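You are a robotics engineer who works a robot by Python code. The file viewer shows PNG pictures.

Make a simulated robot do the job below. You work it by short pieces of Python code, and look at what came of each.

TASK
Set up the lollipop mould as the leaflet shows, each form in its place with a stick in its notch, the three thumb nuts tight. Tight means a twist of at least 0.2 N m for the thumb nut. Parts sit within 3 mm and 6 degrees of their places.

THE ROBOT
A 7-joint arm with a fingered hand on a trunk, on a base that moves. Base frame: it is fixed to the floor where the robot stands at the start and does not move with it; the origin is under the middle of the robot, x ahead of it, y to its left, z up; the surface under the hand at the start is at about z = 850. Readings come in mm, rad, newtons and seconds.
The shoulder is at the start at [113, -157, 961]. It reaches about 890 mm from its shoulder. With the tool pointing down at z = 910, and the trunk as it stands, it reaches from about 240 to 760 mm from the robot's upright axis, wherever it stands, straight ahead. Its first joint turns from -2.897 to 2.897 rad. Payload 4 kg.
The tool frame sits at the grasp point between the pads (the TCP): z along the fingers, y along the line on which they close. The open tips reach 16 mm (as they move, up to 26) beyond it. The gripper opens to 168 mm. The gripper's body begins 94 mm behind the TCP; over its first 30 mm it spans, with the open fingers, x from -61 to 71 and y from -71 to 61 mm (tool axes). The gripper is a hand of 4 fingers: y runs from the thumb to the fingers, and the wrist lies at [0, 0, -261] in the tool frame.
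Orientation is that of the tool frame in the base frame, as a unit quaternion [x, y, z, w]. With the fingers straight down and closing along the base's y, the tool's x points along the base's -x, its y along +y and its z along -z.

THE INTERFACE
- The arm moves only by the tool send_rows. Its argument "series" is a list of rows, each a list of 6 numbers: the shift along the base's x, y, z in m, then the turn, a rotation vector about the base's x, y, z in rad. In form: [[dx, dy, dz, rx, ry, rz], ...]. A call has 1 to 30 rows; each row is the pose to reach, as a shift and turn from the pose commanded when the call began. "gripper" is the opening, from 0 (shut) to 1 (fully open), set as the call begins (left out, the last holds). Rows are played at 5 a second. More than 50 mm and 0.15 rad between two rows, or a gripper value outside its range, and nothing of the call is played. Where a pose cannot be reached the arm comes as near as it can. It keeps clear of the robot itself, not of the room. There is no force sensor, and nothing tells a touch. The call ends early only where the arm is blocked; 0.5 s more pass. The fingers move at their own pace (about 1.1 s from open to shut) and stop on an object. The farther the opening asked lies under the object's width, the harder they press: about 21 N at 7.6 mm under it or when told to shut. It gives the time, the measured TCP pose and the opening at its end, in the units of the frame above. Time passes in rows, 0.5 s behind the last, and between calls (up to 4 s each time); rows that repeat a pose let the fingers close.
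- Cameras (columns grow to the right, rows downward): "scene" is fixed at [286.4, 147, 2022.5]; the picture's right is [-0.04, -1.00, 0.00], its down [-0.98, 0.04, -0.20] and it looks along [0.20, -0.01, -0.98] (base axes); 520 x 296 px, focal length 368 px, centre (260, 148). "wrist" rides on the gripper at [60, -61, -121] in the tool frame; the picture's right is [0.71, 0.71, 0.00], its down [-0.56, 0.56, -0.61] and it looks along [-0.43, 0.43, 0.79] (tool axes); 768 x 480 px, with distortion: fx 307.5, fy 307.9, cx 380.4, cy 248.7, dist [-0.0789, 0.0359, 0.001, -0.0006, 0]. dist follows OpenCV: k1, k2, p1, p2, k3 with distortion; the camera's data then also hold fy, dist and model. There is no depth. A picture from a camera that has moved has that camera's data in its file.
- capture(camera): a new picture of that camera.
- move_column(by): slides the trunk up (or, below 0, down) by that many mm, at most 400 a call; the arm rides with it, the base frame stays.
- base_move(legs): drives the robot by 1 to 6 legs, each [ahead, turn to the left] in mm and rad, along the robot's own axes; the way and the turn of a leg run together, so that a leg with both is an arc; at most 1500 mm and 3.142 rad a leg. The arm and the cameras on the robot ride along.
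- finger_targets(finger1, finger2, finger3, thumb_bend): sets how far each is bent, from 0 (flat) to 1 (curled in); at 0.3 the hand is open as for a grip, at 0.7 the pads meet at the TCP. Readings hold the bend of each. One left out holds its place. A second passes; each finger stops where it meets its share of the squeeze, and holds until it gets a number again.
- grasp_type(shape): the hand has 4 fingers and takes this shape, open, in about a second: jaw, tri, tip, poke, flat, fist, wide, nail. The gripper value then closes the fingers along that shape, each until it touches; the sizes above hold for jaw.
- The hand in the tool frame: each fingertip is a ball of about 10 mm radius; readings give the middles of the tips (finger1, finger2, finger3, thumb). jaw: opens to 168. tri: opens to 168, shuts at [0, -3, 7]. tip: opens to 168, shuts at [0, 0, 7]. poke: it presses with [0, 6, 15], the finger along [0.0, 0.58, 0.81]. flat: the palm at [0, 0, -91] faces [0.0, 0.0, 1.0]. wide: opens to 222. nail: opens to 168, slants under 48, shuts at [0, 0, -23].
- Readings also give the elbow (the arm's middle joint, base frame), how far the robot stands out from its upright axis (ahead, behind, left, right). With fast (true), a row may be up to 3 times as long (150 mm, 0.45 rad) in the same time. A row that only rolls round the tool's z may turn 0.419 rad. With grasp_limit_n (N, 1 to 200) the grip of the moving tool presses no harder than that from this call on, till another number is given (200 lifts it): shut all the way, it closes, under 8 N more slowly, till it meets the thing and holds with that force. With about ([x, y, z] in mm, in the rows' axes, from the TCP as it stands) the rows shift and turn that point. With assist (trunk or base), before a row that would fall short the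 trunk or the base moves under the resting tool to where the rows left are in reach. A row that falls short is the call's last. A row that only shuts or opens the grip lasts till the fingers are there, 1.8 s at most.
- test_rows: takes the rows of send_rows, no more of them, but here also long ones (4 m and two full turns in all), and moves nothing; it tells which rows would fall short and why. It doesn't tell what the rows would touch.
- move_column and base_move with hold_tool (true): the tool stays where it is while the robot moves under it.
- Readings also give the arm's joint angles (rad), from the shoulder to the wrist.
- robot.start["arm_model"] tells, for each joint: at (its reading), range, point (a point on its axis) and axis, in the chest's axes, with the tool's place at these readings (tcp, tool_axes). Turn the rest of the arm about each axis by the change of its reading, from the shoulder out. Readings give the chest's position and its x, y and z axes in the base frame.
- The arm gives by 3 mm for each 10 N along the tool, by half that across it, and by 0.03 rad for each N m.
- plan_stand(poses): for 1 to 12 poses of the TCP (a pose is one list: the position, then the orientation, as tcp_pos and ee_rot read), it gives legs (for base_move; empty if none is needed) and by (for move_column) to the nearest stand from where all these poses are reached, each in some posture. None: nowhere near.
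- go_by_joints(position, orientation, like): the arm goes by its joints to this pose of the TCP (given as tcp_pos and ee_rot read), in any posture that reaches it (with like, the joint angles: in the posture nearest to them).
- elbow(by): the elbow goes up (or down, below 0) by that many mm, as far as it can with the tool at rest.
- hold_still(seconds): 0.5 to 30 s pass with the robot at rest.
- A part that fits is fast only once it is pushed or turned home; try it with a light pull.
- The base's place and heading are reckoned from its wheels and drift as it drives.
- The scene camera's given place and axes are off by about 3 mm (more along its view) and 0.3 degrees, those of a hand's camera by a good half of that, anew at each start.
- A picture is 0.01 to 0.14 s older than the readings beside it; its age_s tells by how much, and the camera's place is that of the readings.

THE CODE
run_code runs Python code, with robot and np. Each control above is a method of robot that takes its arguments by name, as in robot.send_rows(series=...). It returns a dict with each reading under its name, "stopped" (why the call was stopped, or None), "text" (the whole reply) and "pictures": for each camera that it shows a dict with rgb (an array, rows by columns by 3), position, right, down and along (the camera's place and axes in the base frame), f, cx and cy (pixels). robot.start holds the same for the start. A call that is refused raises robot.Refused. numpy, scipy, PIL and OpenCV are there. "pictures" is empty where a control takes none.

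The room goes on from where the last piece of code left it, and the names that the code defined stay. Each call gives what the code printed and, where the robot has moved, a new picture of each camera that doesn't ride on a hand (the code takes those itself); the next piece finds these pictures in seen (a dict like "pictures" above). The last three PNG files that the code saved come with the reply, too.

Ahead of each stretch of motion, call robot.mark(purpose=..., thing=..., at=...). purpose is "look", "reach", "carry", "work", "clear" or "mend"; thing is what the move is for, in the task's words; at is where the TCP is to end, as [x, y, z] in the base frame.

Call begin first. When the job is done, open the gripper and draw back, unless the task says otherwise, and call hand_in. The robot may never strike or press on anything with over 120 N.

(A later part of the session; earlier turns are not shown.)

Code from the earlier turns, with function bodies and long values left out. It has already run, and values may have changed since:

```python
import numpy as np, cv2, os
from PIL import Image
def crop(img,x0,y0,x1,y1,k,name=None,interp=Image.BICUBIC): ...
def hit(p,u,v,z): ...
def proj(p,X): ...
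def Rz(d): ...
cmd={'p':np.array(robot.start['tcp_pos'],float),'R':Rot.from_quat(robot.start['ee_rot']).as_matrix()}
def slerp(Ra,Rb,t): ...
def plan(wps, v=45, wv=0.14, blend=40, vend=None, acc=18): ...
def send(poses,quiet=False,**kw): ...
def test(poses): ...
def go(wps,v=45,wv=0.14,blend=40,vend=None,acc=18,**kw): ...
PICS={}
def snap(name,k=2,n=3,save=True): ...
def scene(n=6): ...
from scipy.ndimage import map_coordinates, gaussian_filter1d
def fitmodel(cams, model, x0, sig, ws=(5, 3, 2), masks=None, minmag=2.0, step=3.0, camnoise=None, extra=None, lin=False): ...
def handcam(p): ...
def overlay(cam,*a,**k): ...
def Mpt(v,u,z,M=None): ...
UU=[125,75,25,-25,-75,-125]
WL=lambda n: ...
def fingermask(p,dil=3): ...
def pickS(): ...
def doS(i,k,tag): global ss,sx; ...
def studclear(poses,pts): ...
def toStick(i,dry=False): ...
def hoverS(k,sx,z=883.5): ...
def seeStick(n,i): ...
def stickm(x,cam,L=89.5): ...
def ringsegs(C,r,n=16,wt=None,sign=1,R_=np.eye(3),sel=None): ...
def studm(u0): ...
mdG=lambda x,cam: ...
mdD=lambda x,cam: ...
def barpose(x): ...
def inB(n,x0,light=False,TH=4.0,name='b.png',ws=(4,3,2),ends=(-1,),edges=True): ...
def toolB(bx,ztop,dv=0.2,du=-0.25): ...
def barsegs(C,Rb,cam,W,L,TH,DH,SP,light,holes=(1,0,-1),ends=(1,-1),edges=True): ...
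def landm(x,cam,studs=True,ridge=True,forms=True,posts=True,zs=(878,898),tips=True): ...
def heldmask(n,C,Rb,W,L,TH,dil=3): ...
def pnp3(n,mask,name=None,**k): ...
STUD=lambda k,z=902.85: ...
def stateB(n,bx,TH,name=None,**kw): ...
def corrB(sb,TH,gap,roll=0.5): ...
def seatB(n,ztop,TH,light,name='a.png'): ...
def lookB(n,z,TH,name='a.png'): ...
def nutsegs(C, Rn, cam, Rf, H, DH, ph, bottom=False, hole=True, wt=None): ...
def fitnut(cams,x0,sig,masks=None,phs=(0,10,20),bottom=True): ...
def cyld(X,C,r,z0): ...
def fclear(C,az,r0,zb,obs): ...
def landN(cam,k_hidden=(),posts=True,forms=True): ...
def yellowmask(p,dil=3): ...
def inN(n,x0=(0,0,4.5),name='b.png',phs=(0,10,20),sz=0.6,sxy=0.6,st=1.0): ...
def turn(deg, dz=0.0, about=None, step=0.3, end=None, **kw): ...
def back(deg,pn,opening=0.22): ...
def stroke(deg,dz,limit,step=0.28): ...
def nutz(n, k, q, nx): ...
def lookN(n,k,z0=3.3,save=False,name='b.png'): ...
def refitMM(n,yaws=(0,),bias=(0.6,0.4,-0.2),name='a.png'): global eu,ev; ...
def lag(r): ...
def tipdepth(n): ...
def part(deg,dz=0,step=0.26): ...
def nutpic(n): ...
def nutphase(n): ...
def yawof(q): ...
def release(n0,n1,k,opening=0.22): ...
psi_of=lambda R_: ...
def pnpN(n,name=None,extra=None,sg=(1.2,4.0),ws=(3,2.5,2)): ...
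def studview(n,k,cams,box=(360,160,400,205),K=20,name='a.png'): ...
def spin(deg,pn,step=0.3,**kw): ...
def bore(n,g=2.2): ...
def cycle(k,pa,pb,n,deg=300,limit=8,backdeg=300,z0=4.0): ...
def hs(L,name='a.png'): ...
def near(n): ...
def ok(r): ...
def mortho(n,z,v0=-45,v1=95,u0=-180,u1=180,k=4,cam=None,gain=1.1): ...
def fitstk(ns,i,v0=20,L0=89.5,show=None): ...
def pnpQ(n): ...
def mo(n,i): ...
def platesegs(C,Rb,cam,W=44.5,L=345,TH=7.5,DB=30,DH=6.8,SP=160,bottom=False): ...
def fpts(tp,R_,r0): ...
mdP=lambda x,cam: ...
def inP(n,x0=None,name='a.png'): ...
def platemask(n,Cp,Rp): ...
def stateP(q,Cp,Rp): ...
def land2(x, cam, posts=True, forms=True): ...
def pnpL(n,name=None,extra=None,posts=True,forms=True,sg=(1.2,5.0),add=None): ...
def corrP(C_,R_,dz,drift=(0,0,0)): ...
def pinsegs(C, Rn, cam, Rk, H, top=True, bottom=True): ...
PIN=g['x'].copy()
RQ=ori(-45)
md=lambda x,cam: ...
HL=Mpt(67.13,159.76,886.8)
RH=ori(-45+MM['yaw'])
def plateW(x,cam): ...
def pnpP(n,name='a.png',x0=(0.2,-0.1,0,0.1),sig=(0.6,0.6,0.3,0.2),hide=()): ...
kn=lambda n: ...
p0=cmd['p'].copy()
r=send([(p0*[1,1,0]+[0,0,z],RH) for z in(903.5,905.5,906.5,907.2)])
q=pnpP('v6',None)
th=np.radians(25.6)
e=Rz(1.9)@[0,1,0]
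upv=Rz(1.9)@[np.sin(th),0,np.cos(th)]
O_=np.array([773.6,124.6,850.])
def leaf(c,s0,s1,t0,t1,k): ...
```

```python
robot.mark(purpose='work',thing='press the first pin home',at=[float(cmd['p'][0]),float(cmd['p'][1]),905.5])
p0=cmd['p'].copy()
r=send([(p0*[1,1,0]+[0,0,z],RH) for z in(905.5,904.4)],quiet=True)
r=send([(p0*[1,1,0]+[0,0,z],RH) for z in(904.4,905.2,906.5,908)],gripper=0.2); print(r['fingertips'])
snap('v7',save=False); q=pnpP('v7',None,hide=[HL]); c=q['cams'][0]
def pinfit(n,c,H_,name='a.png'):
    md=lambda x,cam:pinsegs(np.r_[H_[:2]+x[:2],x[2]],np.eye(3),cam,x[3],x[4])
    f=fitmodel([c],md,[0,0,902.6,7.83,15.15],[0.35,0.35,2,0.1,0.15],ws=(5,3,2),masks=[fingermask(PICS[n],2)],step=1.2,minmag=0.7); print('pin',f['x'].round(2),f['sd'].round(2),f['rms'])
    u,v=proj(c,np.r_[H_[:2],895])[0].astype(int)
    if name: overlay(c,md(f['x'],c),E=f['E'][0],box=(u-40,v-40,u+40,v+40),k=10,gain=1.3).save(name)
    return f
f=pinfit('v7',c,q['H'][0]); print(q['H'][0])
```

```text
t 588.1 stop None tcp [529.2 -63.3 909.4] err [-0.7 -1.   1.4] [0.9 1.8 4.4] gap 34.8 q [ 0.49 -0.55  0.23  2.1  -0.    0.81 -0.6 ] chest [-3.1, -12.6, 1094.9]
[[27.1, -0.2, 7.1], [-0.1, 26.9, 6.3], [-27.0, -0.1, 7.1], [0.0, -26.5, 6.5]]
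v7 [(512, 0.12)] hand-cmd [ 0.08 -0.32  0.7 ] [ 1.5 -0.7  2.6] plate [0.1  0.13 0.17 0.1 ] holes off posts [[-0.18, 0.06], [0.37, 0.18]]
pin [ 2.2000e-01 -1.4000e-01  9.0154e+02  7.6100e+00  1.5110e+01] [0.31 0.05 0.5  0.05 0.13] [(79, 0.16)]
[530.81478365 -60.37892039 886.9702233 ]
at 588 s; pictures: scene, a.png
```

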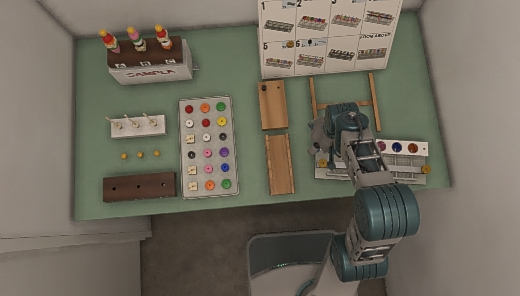

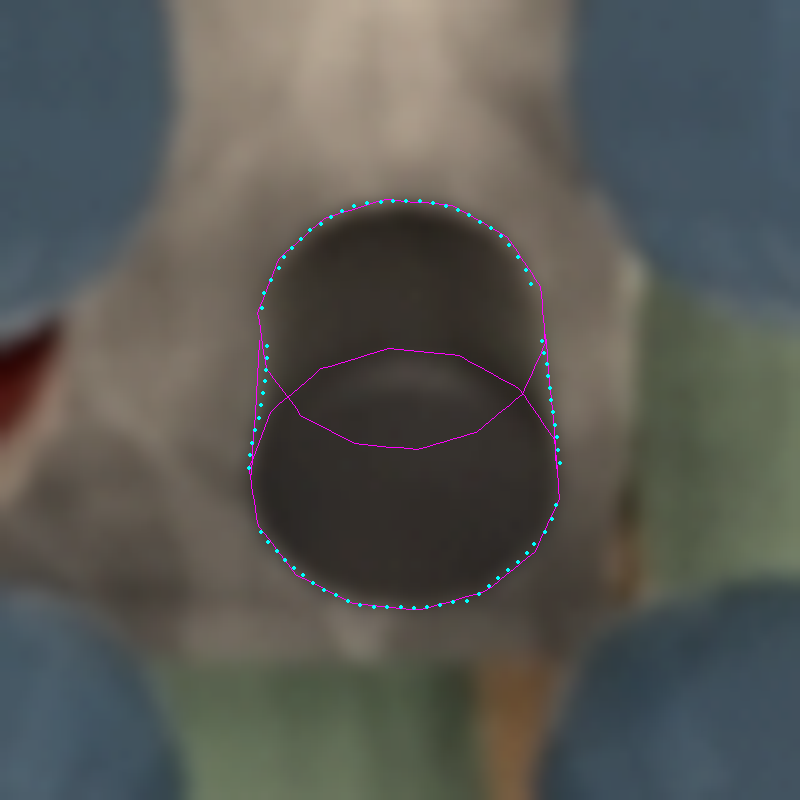

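```python
p0=cmd['p']*[1,1,0]+[0.3,0.2,906.6]
r=send([(p0,RH)],quiet=True); r=stroke(0,0,21); snap('v8',save=False); q=pnpP('v8',None); print('hand z',q['tp'][2])
r=send([(p0+[0,0,-d],RH) for d in(2.5,5,7.5,9.5,11)]); print(r['fingertips'])
snap('v9',save=False); q=pnpP('v9',None); print('hand z',q['tp'][2])
robot.mark(purpose='work',thing='try the first pin with a light pull',at=[float(cmd['p'][0]),float(cmd['p'][1]),908.5])
r=send([(p0+[0,0,d],RH) for d in(-7,-3,0,1.5)]); print(r['fingertips'])
snap('v10',save=False); q=pnpP('v10',None); print('hand z',q['tp'][2])
hs([kn(n) for n in('v8','v9','v10')])
```

```text
10.4 [[14.1, 0.2, 6.8], [-0.1, 13.7, 7.5], [-12.6, -0.4, 7.4], [-0.8, -13.7, 6.1]]
v8 [(547, 0.13)] hand-cmd [0.38 0.52 1.14] [ 4.1 -1.1  3.4] plate [ 0.25 -0.1   0.05  0.09] holes off posts [[0.02, -0.17], [0.47, -0.05]]
hand z 907.7419407355479
!! time: 591.6
tcp_pos: [530.1, -63.6, 906.1]
ee_rot: [0.433, 0.901, 0.002, 0.003]
finger_gap: 11.7
shape: jaw
bend: [0.68, 0.68, 0.68, 0.67]
fingertips: [[13.1, 0.1, 5.5], [0.1, 14.3, 5.9], [-13.0, 0.6, 6.5], [-0.8, -13.7, 6.1]]
joint angles: [0.49, -0.546, 0.246, 2.105, -0.003, 0.785, -0.6]
elbow: [303.5, -79.7, 1340.8]
joints allow a turn about the tool's z of: [3.84, -2.443]
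trunk travel left (down, up): [-580.0, 10.0]
robot x, y, heading: [2.1, -14.9, 0.016]
stands out: [592.0, 255.0, 267.0, 267.0]
chest position: [-4.4, -12.7, 1096.2]
chest axes: [[0.9999, 0.0168, 0.0017], [-0.0168, 0.9999, -0.0004], [-0.0017, 0.0003, 1.0]]
t 591.6 stop None tcp [530.1 -63.6 906.1] err [-0.1 -1.5 10.5] [ 1.  -7.1  4.4] gap 11.7 q [ 0.49 -0.55  0.25  2.1  -0.    0.78 -0.6 ] chest [-4.4, -12.7, 1096.2]
[[13.1, 0.1, 5.5], [0.1, 14.3, 5.9], [-13.0, 0.6, 6.5], [-0.8, -13.7, 6.1]]
v9 [(552, 0.14)] hand-cmd [ 0.6   0.32 10.42] [  4.5 -10.    4.5] plate [ 0.31 -0.42  0.06  0.09] holes off posts [[0.08, -0.48], [0.55, -0.36]]
hand z 906.0237119635848
t 592.7 stop None tcp [530.4 -64.3 909.3] err [ 0.2 -2.2  1.2] [0.  0.  2.6] gap 11.7 q [ 0.49 -0.55  0.23  2.1  -0.    0.81 -0.6 ] chest [-4.3, -14.4, 1095.4]
[[13.1, 0.1, 5.5], [-0.8, 13.6, 7.3], [-13.0, 0.6, 6.5], [-0.8, -13.7, 6.1]]
v10 [(548, 0.14)] hand-cmd [0.59 0.49 1.88] [ 4.4 -1.8  3.3] plate [ 0.39 -0.24  0.07  0.15] holes off posts [[-0.02, -0.31], [0.8, -0.18]]
hand z 909.9770952652892
at 593 s; pictures: scene, a.png
```

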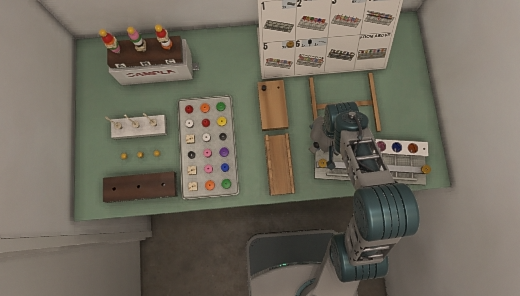

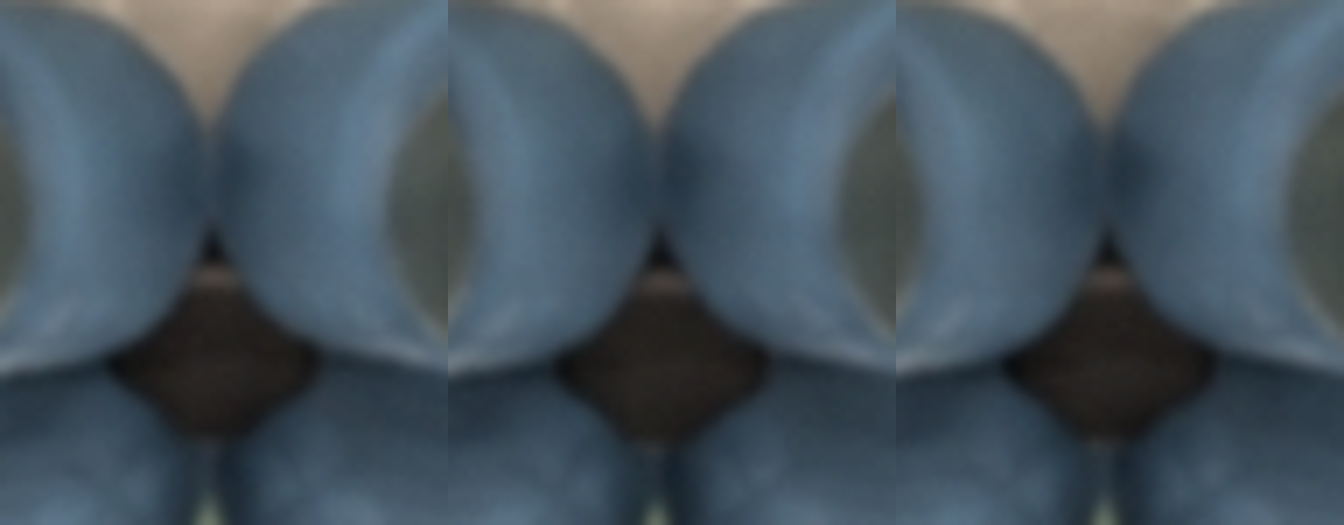

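```python
robot.mark(purpose='carry',thing='first pin into the left hole of the top plate',at=[float(p0[0]),float(p0[1]),906.5])
r=send([(p0+[0,0,d],RH) for d in(-0.4,-1.5)],quiet=True)
robot.mark(purpose='clear',thing='first pin',at=[float(p0[0]),float(p0[1]),940.0])
r=send([(cmd['p']+[0,0,0.3],RH)],gripper=0.17); print(r['fingertips'])
snap('v11',save=False); q=pnpP('v11',None,hide=[HL]); f=pinfit('v11',q['cams'][0],q['H'][0],'b.png')
PB_=np.array([PIN[2],PIN[3],PIN[4]])+[-0.4,0.6,0]
robot.mark(purpose='reach',thing='second black pin',at=[float(PB_[0]),float(PB_[1]),894.0])
pa=cmd['p'].copy(); tgt=PB_+[-0.2,0,22]
r=go([(pa+[0,0,44],RH),((pa+tgt)/2*[1,1,0]+[0,0,952],slerp(RH,RQ,0.5)),(tgt+[-8,-7,22],RQ),(tgt,RQ)],v=45,blend=18,acc=10,vend=4); print(r['fingertips'])
p=snap('w1',save=False); c=WL('w1')
md=lambda x,cam:pinsegs(np.array(x[:3]),np.eye(3),cam,7.7,15.15)
f=fitmodel([c],md,PB_,[3,3,0.2],ws=(5,3,2),masks=[fingermask(p,3)],step=1.5,minmag=0.7); print(f['x'].round(2),f['sd'].round(2),f['rms'])
overlay(c,md(f['x'],c),E=f['E'][0],box=(320,150,440,270),k=6,gain=1.5).save('a.png')
```

```text
t 595.2 stop None tcp [528.7 -63.5 906. ] err [-1.5 -1.4  0.6] [-0.9  2.7  2.6] gap 30.8 q [ 0.49 -0.55  0.24  2.1   0.    0.8  -0.6 ] chest [-4.4, -14.4, 1095.5]
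[[24.0, 0.6, 5.5], [0.8, 25.2, 6.1], [-27.6, 0.7, 5.7], [-0.7, -23.5, 5.4]]
v11 [(510, 0.12)] hand-cmd [0.28 0.16 0.9 ] [ 2.3 -1.   3. ] plate [ 0.34 -0.59  0.05  0.07] holes off posts [[0.17, -0.65], [0.52, -0.53]]
pin [2.8000e-01 7.0000e-02 9.0123e+02 7.5500e+00 1.5120e+01] [0.31 0.06 0.49 0.05 0.13] [(87, 0.26)]
t 598.7 stop None tcp [722.4 109.  912. ] err [-1.1 -0.6  0.2] [-3.7  1.5 -0.5] gap 29.4 q [ 0.04 -0.27  0.94  0.93  0.01  1.28 -0.55] chest [-4.3, -14.4, 1095.5]
[[24.0, 0.6, 5.5], [-0.1, 23.5, 6.2], [-24.2, -0.3, 5.7], [0.3, -23.4, 6.8]]
[723.99 110.18 889.69] [0.13 0.1  0.2 ] [(50, 0.35)]
at 599 s; pictures: scene, b.png, a.png
```

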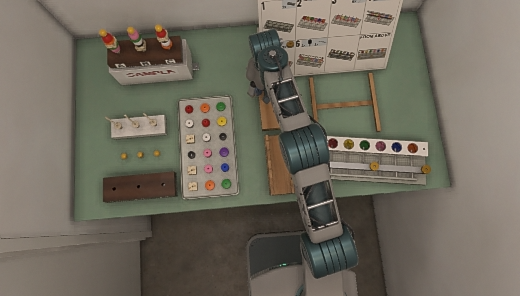

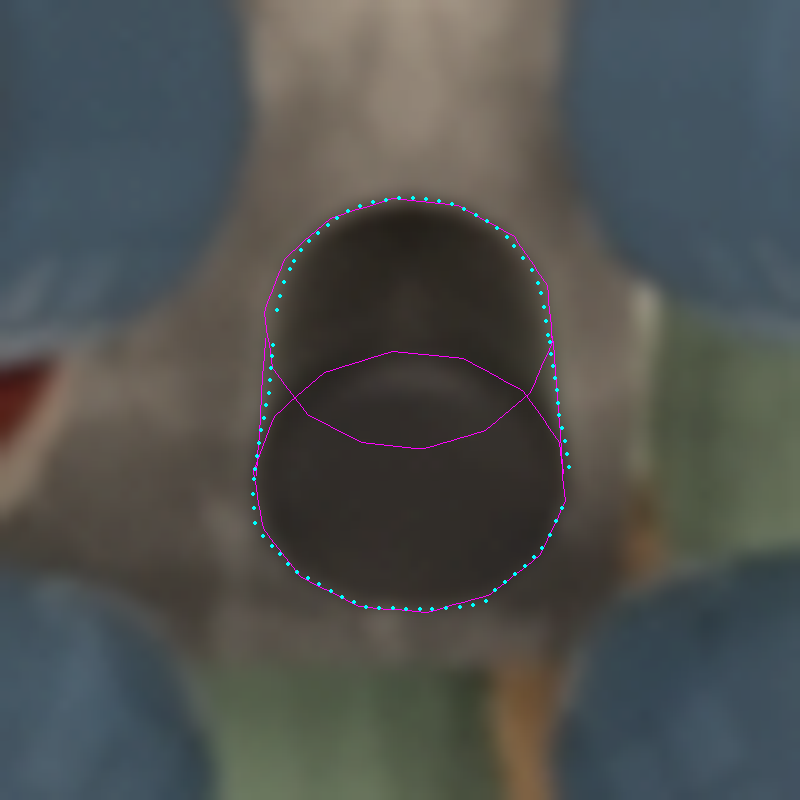

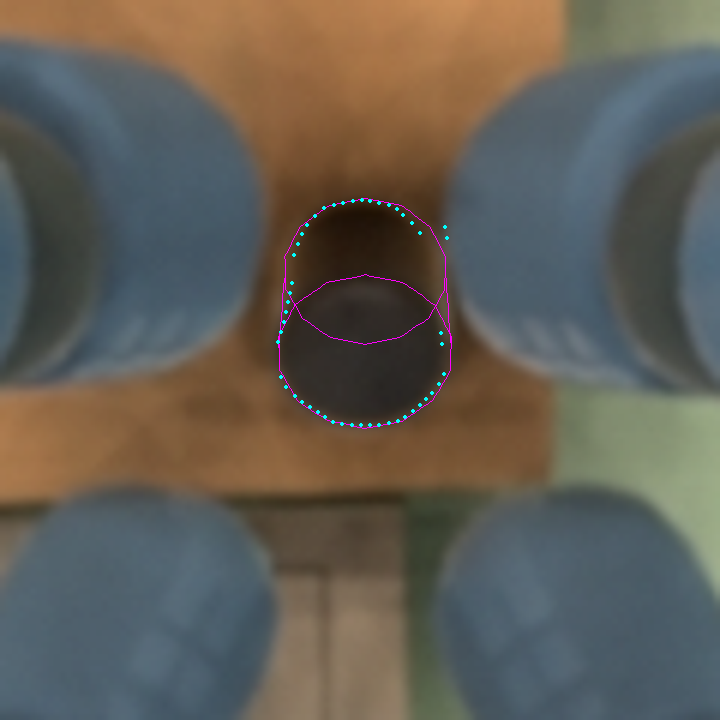

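```python
r=go([([724.1,110.3,893.8],RQ)],v=12,vend=3)
r=stroke(0,0,12); T=np.array(r['fingertips']); snap('w2',save=False)
assert 12.5<np.hypot(T[:,0],T[:,1]).mean()<17
HR=q['H'][1].copy()
robot.mark(purpose='carry',thing='second pin into the right hole of the top plate',at=[float(HR[0]),float(HR[1]),906.5])
pa=cmd['p'].copy(); tgt=HR+[-0.9,-0.3,0]; tgt[2]=933
poses=plan([(pa+[0,0,60],RQ),((pa+tgt)/2*[1,1,0]+[0,0,968],slerp(RQ,RH,0.5)),(tgt+[5,10,22],RH),(tgt,RH)],v=45,blend=22,acc=4.5,vend=4); print(len(poses),test(poses))
r=send(poses); print(r['fingertips'],r['elbow'])
p=snap('w3'); q=pnpP('w3'); hs([kn(n) for n in('v2','w2','w3')],'b.png')
```

```text
t 599.8 stop None tcp [723.  108.9 894. ] err [-1.1 -1.4  0.2] [-3.7  1.5 -0.5] gap 29.7 q [ 0.04 -0.28  0.96  0.95  0.01  1.23 -0.55] chest [-4.2, -14.3, 1095.5]
11.4 [[13.0, 0.3, 5.7], [0.4, 16.2, 5.6], [-14.6, 0.0, 6.6], [-0.4, -13.8, 6.2]]
24 every row is in reach
fingertips at the last pose, as now bent (base frame): [[485.0, -369.0, 927.0], [506.0, -370.0, 927.0], [503.0, -392.0, 927.0], [483.0, -389.0, 927.0]]
t 606.4 stop None tcp [ 495.  -379.6  932.8] err [ 1.1 -0.2 -0.2] [-2.7 -0.9  7. ] gap 12.3 q [ 0.9  -0.26  0.46  1.67  0.    1.01 -1.3 ] chest [-3.8, -13.3, 1096.9]
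[[13.0, 0.3, 5.7], [0.4, 16.2, 5.6], [-14.6, 0.0, 6.6], [0.5, -12.9, 6.4]] [283.0, -227.3, 1317.4]
w3 [(601, 0.1)] hand-cmd [ 0.47 -0.05  0.77] [-6.4 -4.8  3. ] plate [ 0.56  0.5   0.08 -0.12] holes off posts [[0.92, 0.44], [0.21, 0.56]]
at 606 s; pictures: scene, w3.png, a.png, b.png
```

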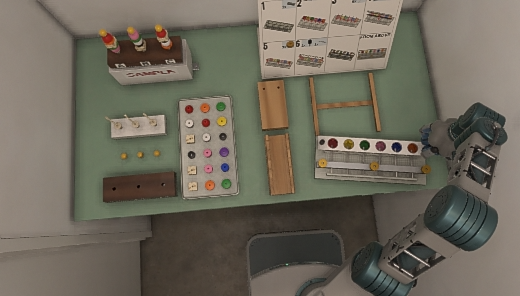

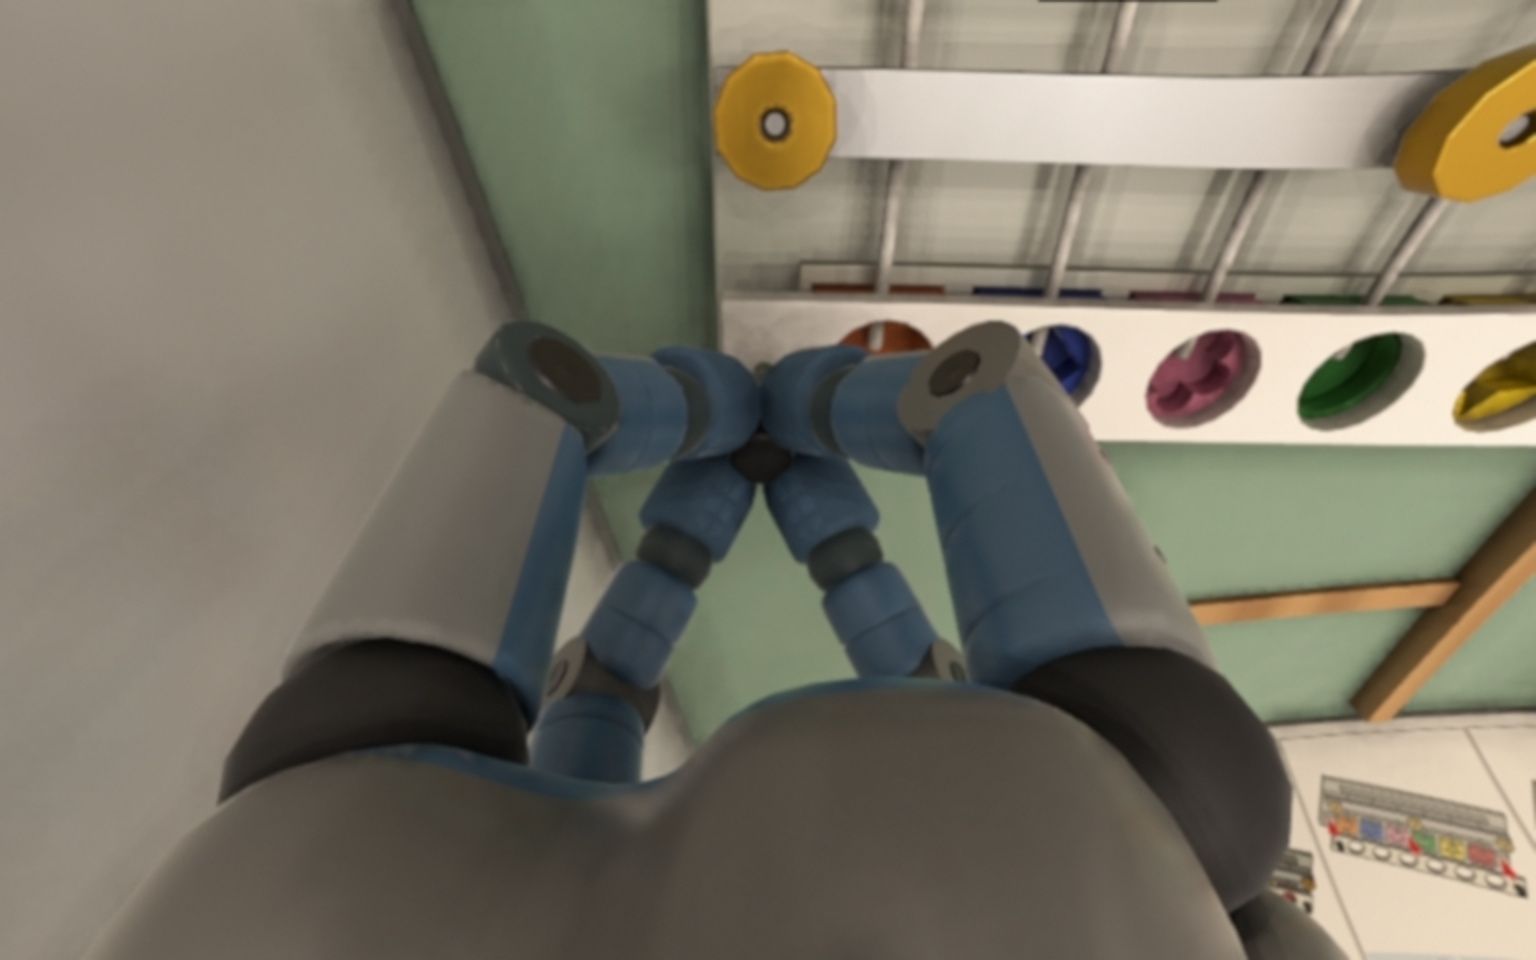

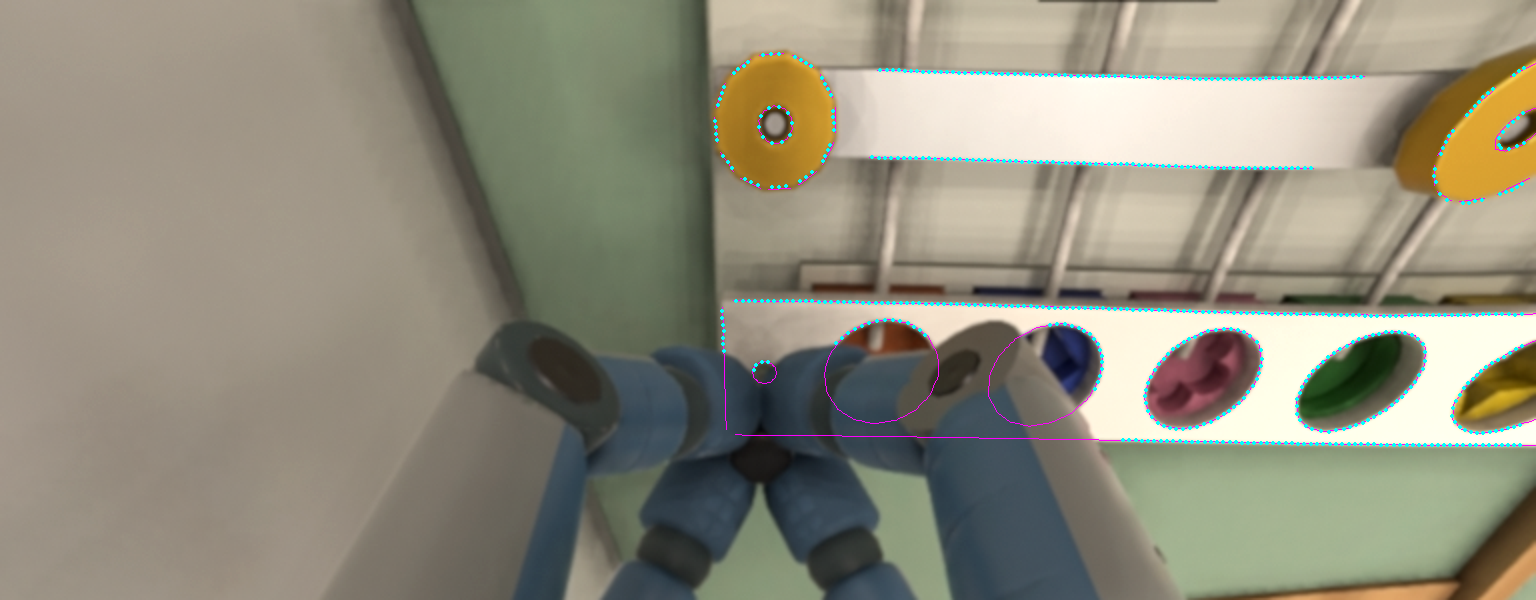

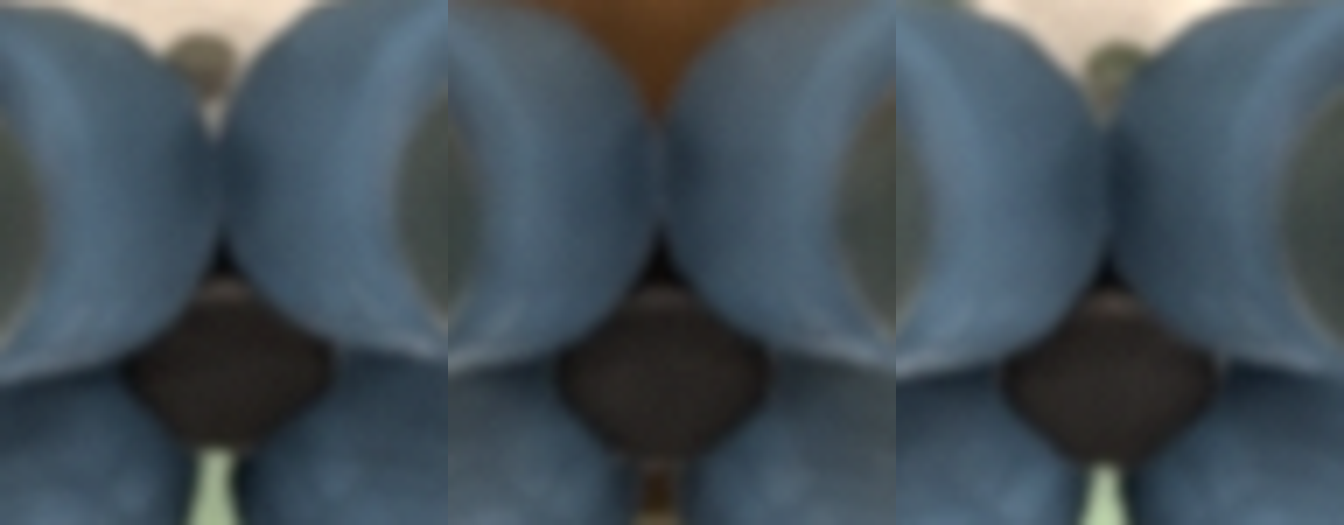

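```python
c=handcam(PICS['w3']); print([hit(c,379.9,228.6,z).round(2) for z in(3,4)])
K=np.array([-0.6,1.45,3.8]); e=q['tp']+q['tR']@(K+[0,0,33])-q['H'][1]; print(e.round(2))
p1=cmd['p']+[-e[0]-0.2,-e[1]-0.1,-4]; p2=p1*[1,1,0]+[-0.1,0,917]
r=go([(p1,RH),(p2,RH)],v=4,blend=2,vend=1.5); print(r['fingertips'])
snap('w4',save=False); q=pnpP('w4',None); print('axis minus hole',(q['tp']+q['tR']@(K+[0,0,27])-q['H'][1]).round(2))
hs([kn(n) for n in('w3','w4')])
```

```text
[array([-0.18,  1.08,  3.  ]), array([-0.66,  1.56,  4.  ])]
[ 1.44 -1.27 10.1 ]
t 607.8 stop None tcp [ 493.3 -379.2  917.7] err [ 1.2 -1.   0.7] [-2.7 -0.9  7. ] gap 12.3 q [ 0.9  -0.26  0.48  1.7   0.    0.96 -1.3 ] chest [-3.8, -13.3, 1096.9]
[[13.0, 0.3, 5.7], [0.4, 16.2, 5.6], [-14.6, 0.0, 6.6], [0.5, -12.9, 6.4]]
w4 [(556, 0.11)] hand-cmd [ 0.46 -0.17  0.51] [-6.4 -5.1  3.1] plate [ 0.61  0.67  0.08 -0.17] holes off posts [[1.11, 0.61], [0.12, 0.73]]
axis minus hole [-0.26 -0.37 -0.16]
at 608 s; pictures: scene, a.png
```

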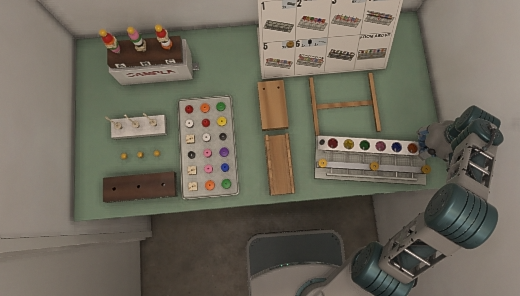

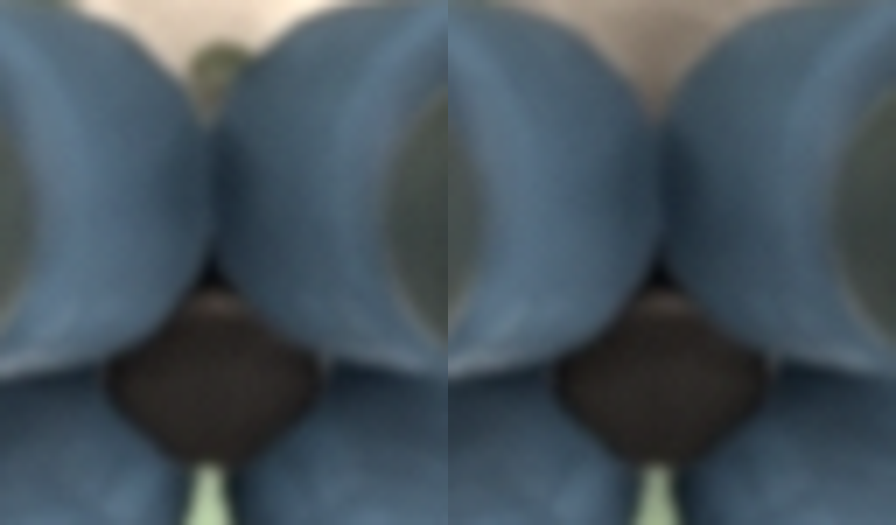

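```python
r=go([(cmd['p']*[1,1,0]+[0.1,0,903.3],RH)],v=3,vend=1.2); print(r['fingertips'])
snap('w5',save=False); q=pnpP('w5',None); print('hand z',q['tp'][2])
hs([kn(n) for n in('w4','w5')])
```

```text
t 609.3 stop None tcp [ 492.5 -379.   905.2] err [ 0.3 -0.8  1.9] [-5.3 -1.9  7. ] gap 11.9 q [ 0.9  -0.26  0.5   1.71  0.    0.92 -1.3 ] chest [-4.1, -13.0, 1097.0]
[[13.0, 0.3, 5.7], [-0.7, 16.0, 6.4], [-14.6, 0.0, 6.6], [0.5, -12.9, 6.4]]
w5 [(535, 0.11)] hand-cmd [0.48 0.21 2.64] [-6.5 -1.8  2.6] plate [ 0.62  0.65  0.25 -0.1 ] holes off posts [[0.93, 0.58], [0.31, 0.71]]
hand z 905.9383072001442
at 609 s; pictures: scene, a.png
```

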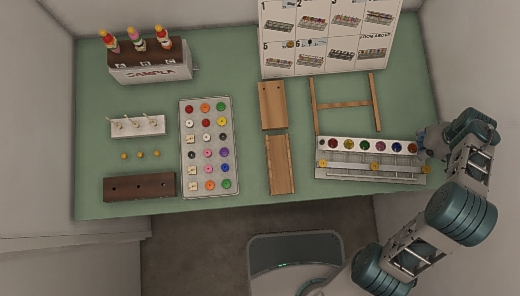

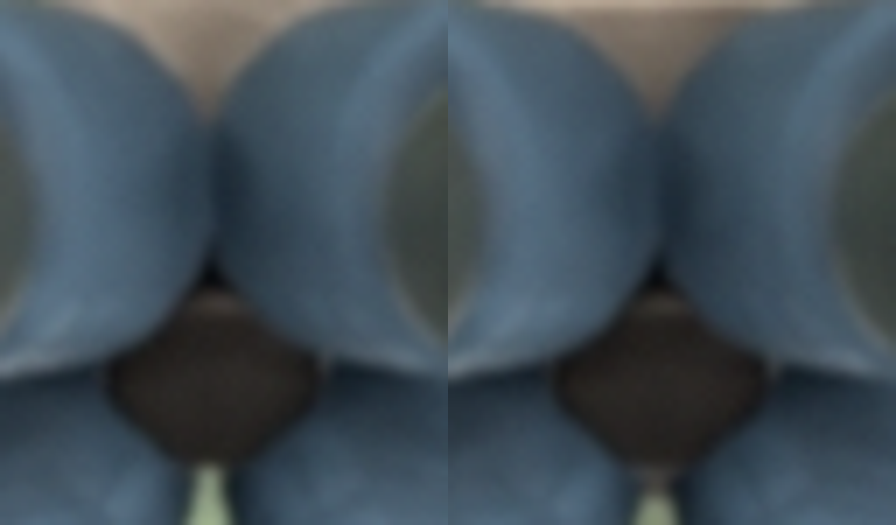

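```python
robot.mark(purpose='clear',thing='second pin',at=[float(cmd['p'][0]),float(cmd['p'][1]),945.0])
p0=cmd['p'].copy()
r=send([(p0*[1,1,0]+[0,0,z],RH) for z in(905.0,905.4,906.0,907.5)],gripper=0.2); print(r['fingertips'])
snap('w6'); q=pnpP('w6',None,hide=[q['H'][1]]); f=pinfit('w6',q['cams'][0],q['H'][1],'b.png')
```

```text
t 610.5 stop None tcp [ 491.9 -379.2  907.4] err [-0.3 -1.  -0.1] [-2.7 -0.9  7. ] gap 33.6 q [ 0.9  -0.26  0.5   1.71  0.    0.93 -1.3 ] chest [-3.8, -13.3, 1096.8]
[[26.7, -0.6, 7.1], [0.6, 27.0, 6.6], [-26.5, 0.0, 6.8], [0.0, -26.8, 7.1]]
w6 [(524, 0.12)] hand-cmd [0.42 0.1  0.44] [-5.5 -4.3  3.1] plate [ 0.52  0.54  0.32 -0.14] holes off posts [[0.93, 0.48], [0.1, 0.6]]
pin [1.4000e-01 1.0000e-02 9.0196e+02 7.7000e+00 1.5120e+01] [0.31 0.06 0.49 0.05 0.13] [(87, 0.14)]
at 611 s; pictures: scene, w6.png, b.png
```

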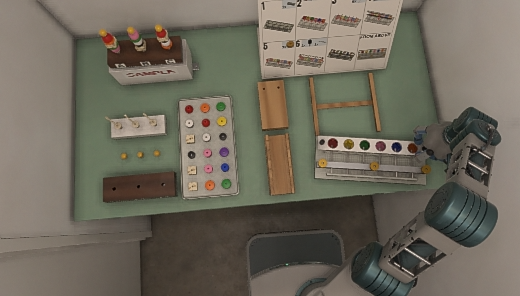

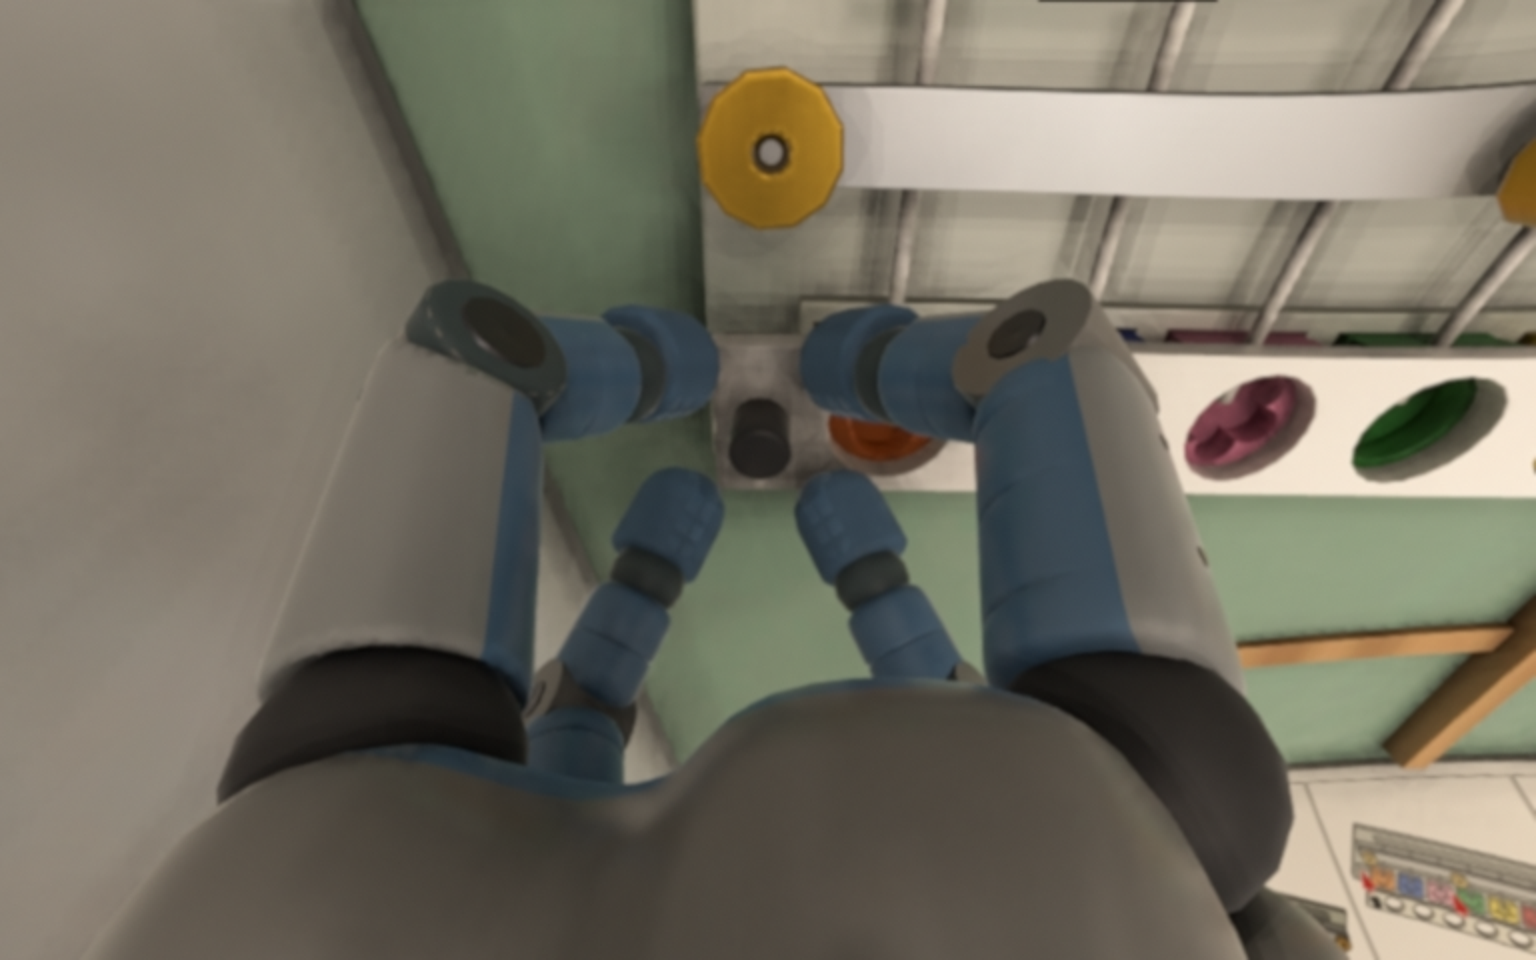

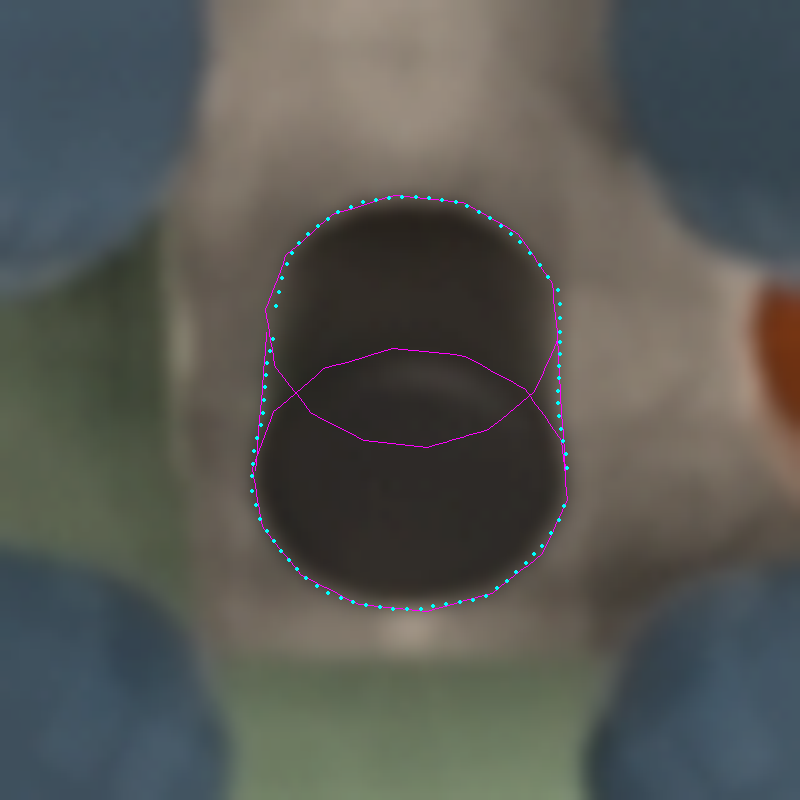

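```python
END=np.array([500.,-205,1030]); robot.mark(purpose='clear',thing='lollipop mould',at=END.tolist())
pa=cmd['p'].copy(); poses=plan([(pa+[0,0,50],RH),(END,RH)],v=40,blend=22,acc=9,vend=8); print(test(poses))
k=next(i for i,(p_,R_) in enumerate(poses) if p_[2]>950)+1
r=send(poses[:k],quiet=True); r=send(poses[k:]+[poses[-1]]*2,gripper=1.0); print(r['fingertips'])
p=snap('z0',n=4); sc=scene(8); crop(sc['rgb'],60,0,480,230,3,'a.png')
```

```text
every row is in reach
fingertips at the last pose, as now bent (base frame): [[483.0, -185.0, 1023.0], [521.0, -189.0, 1023.0], [517.0, -227.0, 1023.0], [479.0, -223.0, 1023.0]]
t 613.7 stop None tcp [ 499.6 -205.7 1029.6] err [-0.4 -0.7 -0.4] [ 1.8 -0.9  2.6] gap 167.3 q [ 0.67 -0.36  0.03  1.9  -0.    1.21 -0.96] chest [-3.8, -13.2, 1096.9]
[[92.3, -0.4, 7.0], [-0.8, 94.0, 6.7], [-93.4, 0.2, 6.5], [-0.7, -94.1, 6.2]]
at 614 s; pictures: scene, z0.png, a.png
```

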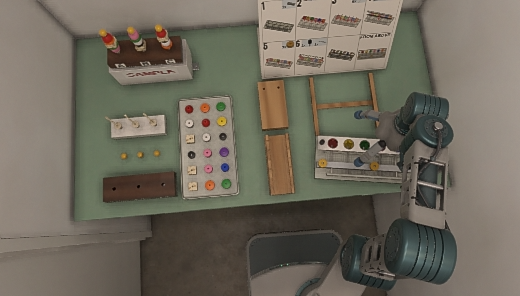

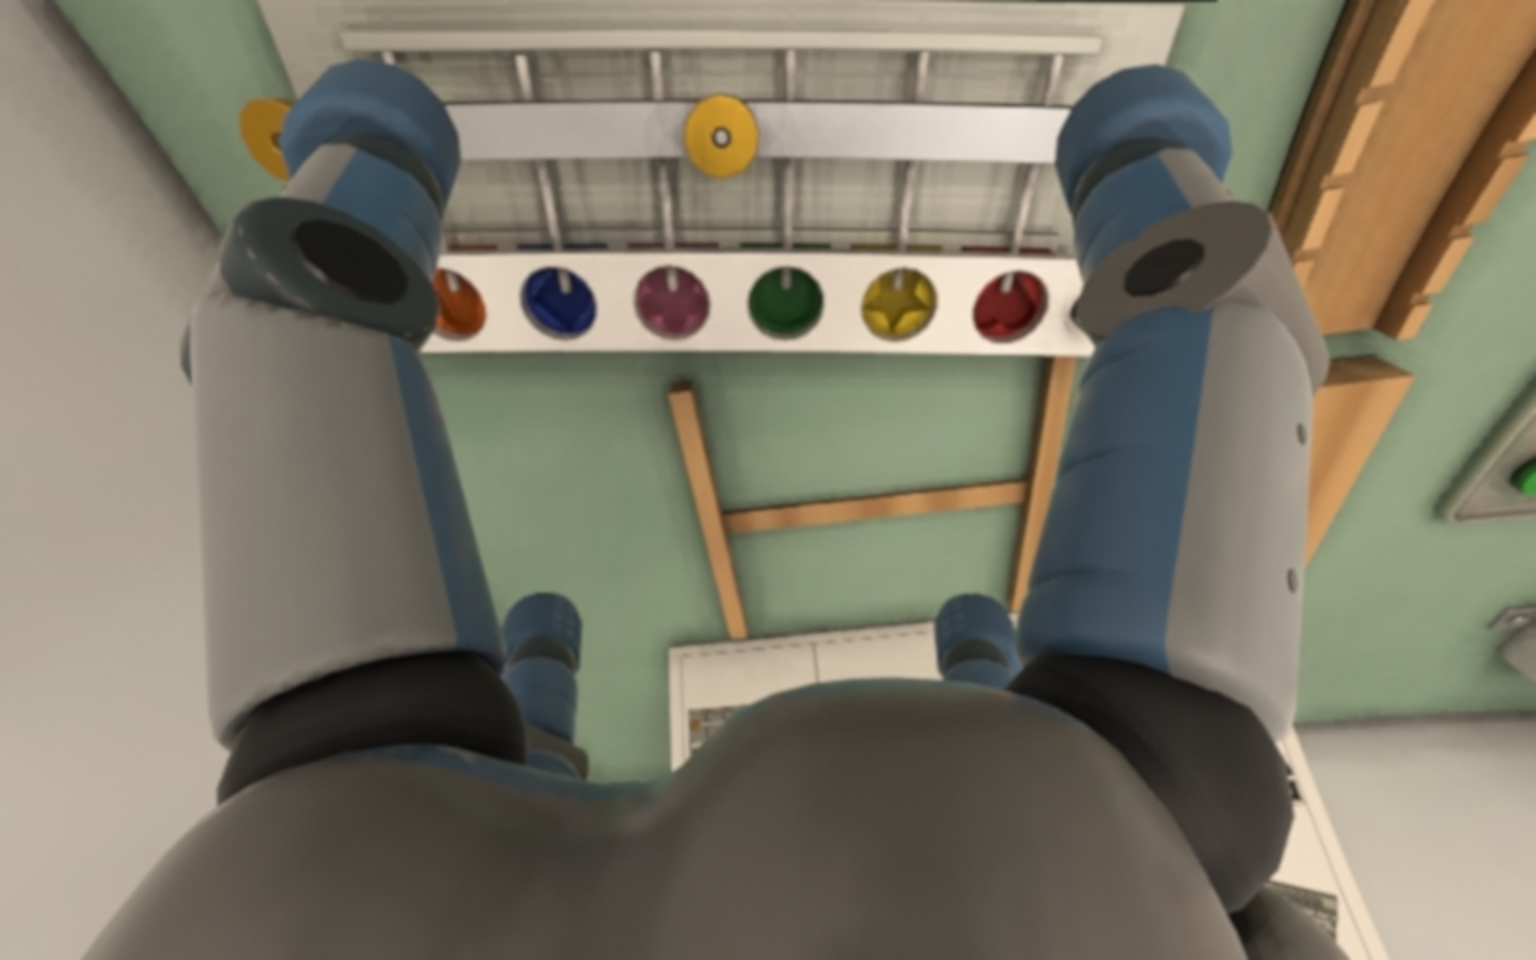

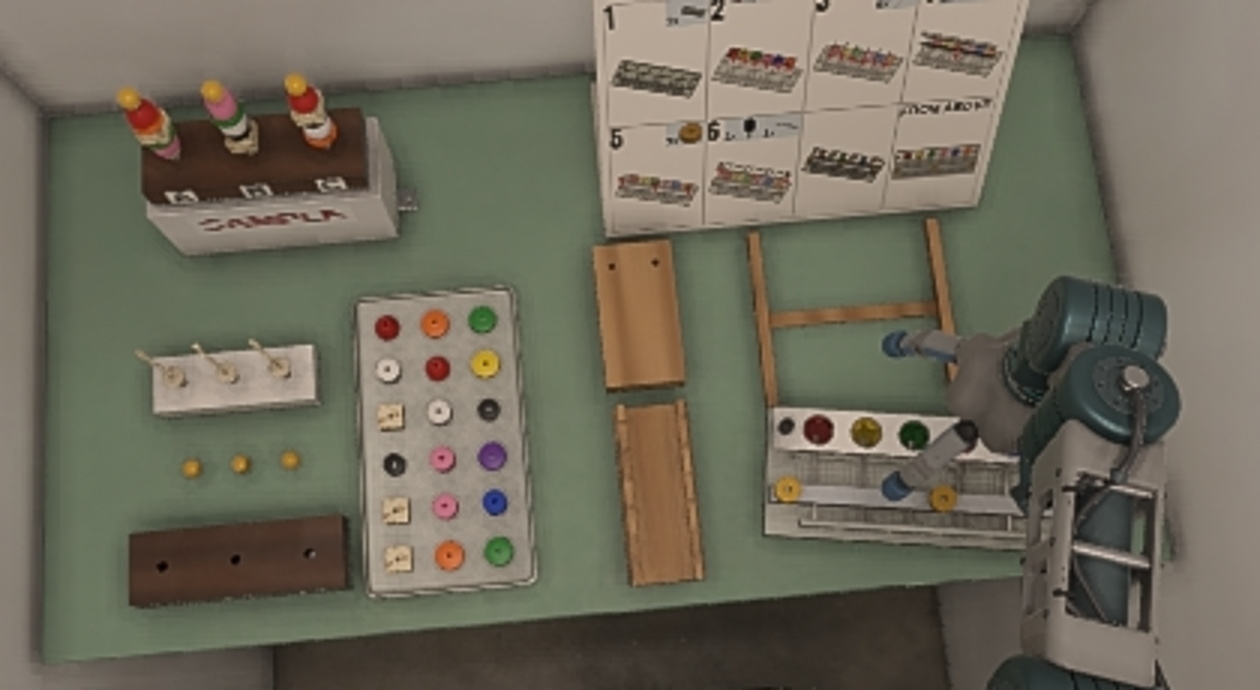

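```python
q=pnpP('z0',None); c=q['cams'][0]
mortho('z0',875.2,v0=-45,v1=95,u0=-150,u1=150,k=5,cam=c).save('a.png')
a=PICS['z0']['rgb'].astype(float).mean(2)
for u in UU:
    vs=np.arange(-34,-12,0.1); pr=np.max([map_coordinates(a,proj(c,[Mpt(v,u+du,875.5) for v in vs]).T[::-1],order=3) for du in(-1.2,-0.6,0,0.6)],0)
    bg=np.mean([map_coordinates(a,proj(c,[Mpt(v,u+du,875.5) for v in vs]).T[::-1],order=3) for du in(-6,6)],0); d=pr-bg
    print(u,'near end v',vs[np.argmax(d>0.5*d[(vs>-23)&(vs<-19)].mean())].round(1))
s0=robot.start['pictures']['scene']['rgb']; o=Image.new('RGB',(1260,1380)); o.paste(crop(s0,60,0,480,230,3),(0,0)); o.paste(crop(sc['rgb'],60,0,480,230,3),(0,690)); o.save('b.png')
```

```text
z0 [(818, 0.13)] hand-cmd [0.78 0.29 0.05] [3.1 1.4 1.4] plate [ 0.39  0.42  0.23 -0.19] holes off posts [[0.95, 0.35], [-0.17, 0.47]]
125 near end v -25.8
75 near end v -25.7
25 near end v -25.7
-25 near end v -24.9
-75 near end v -24.1
-125 near end v -26.2
at 614 s; pictures: a.png, b.png
```

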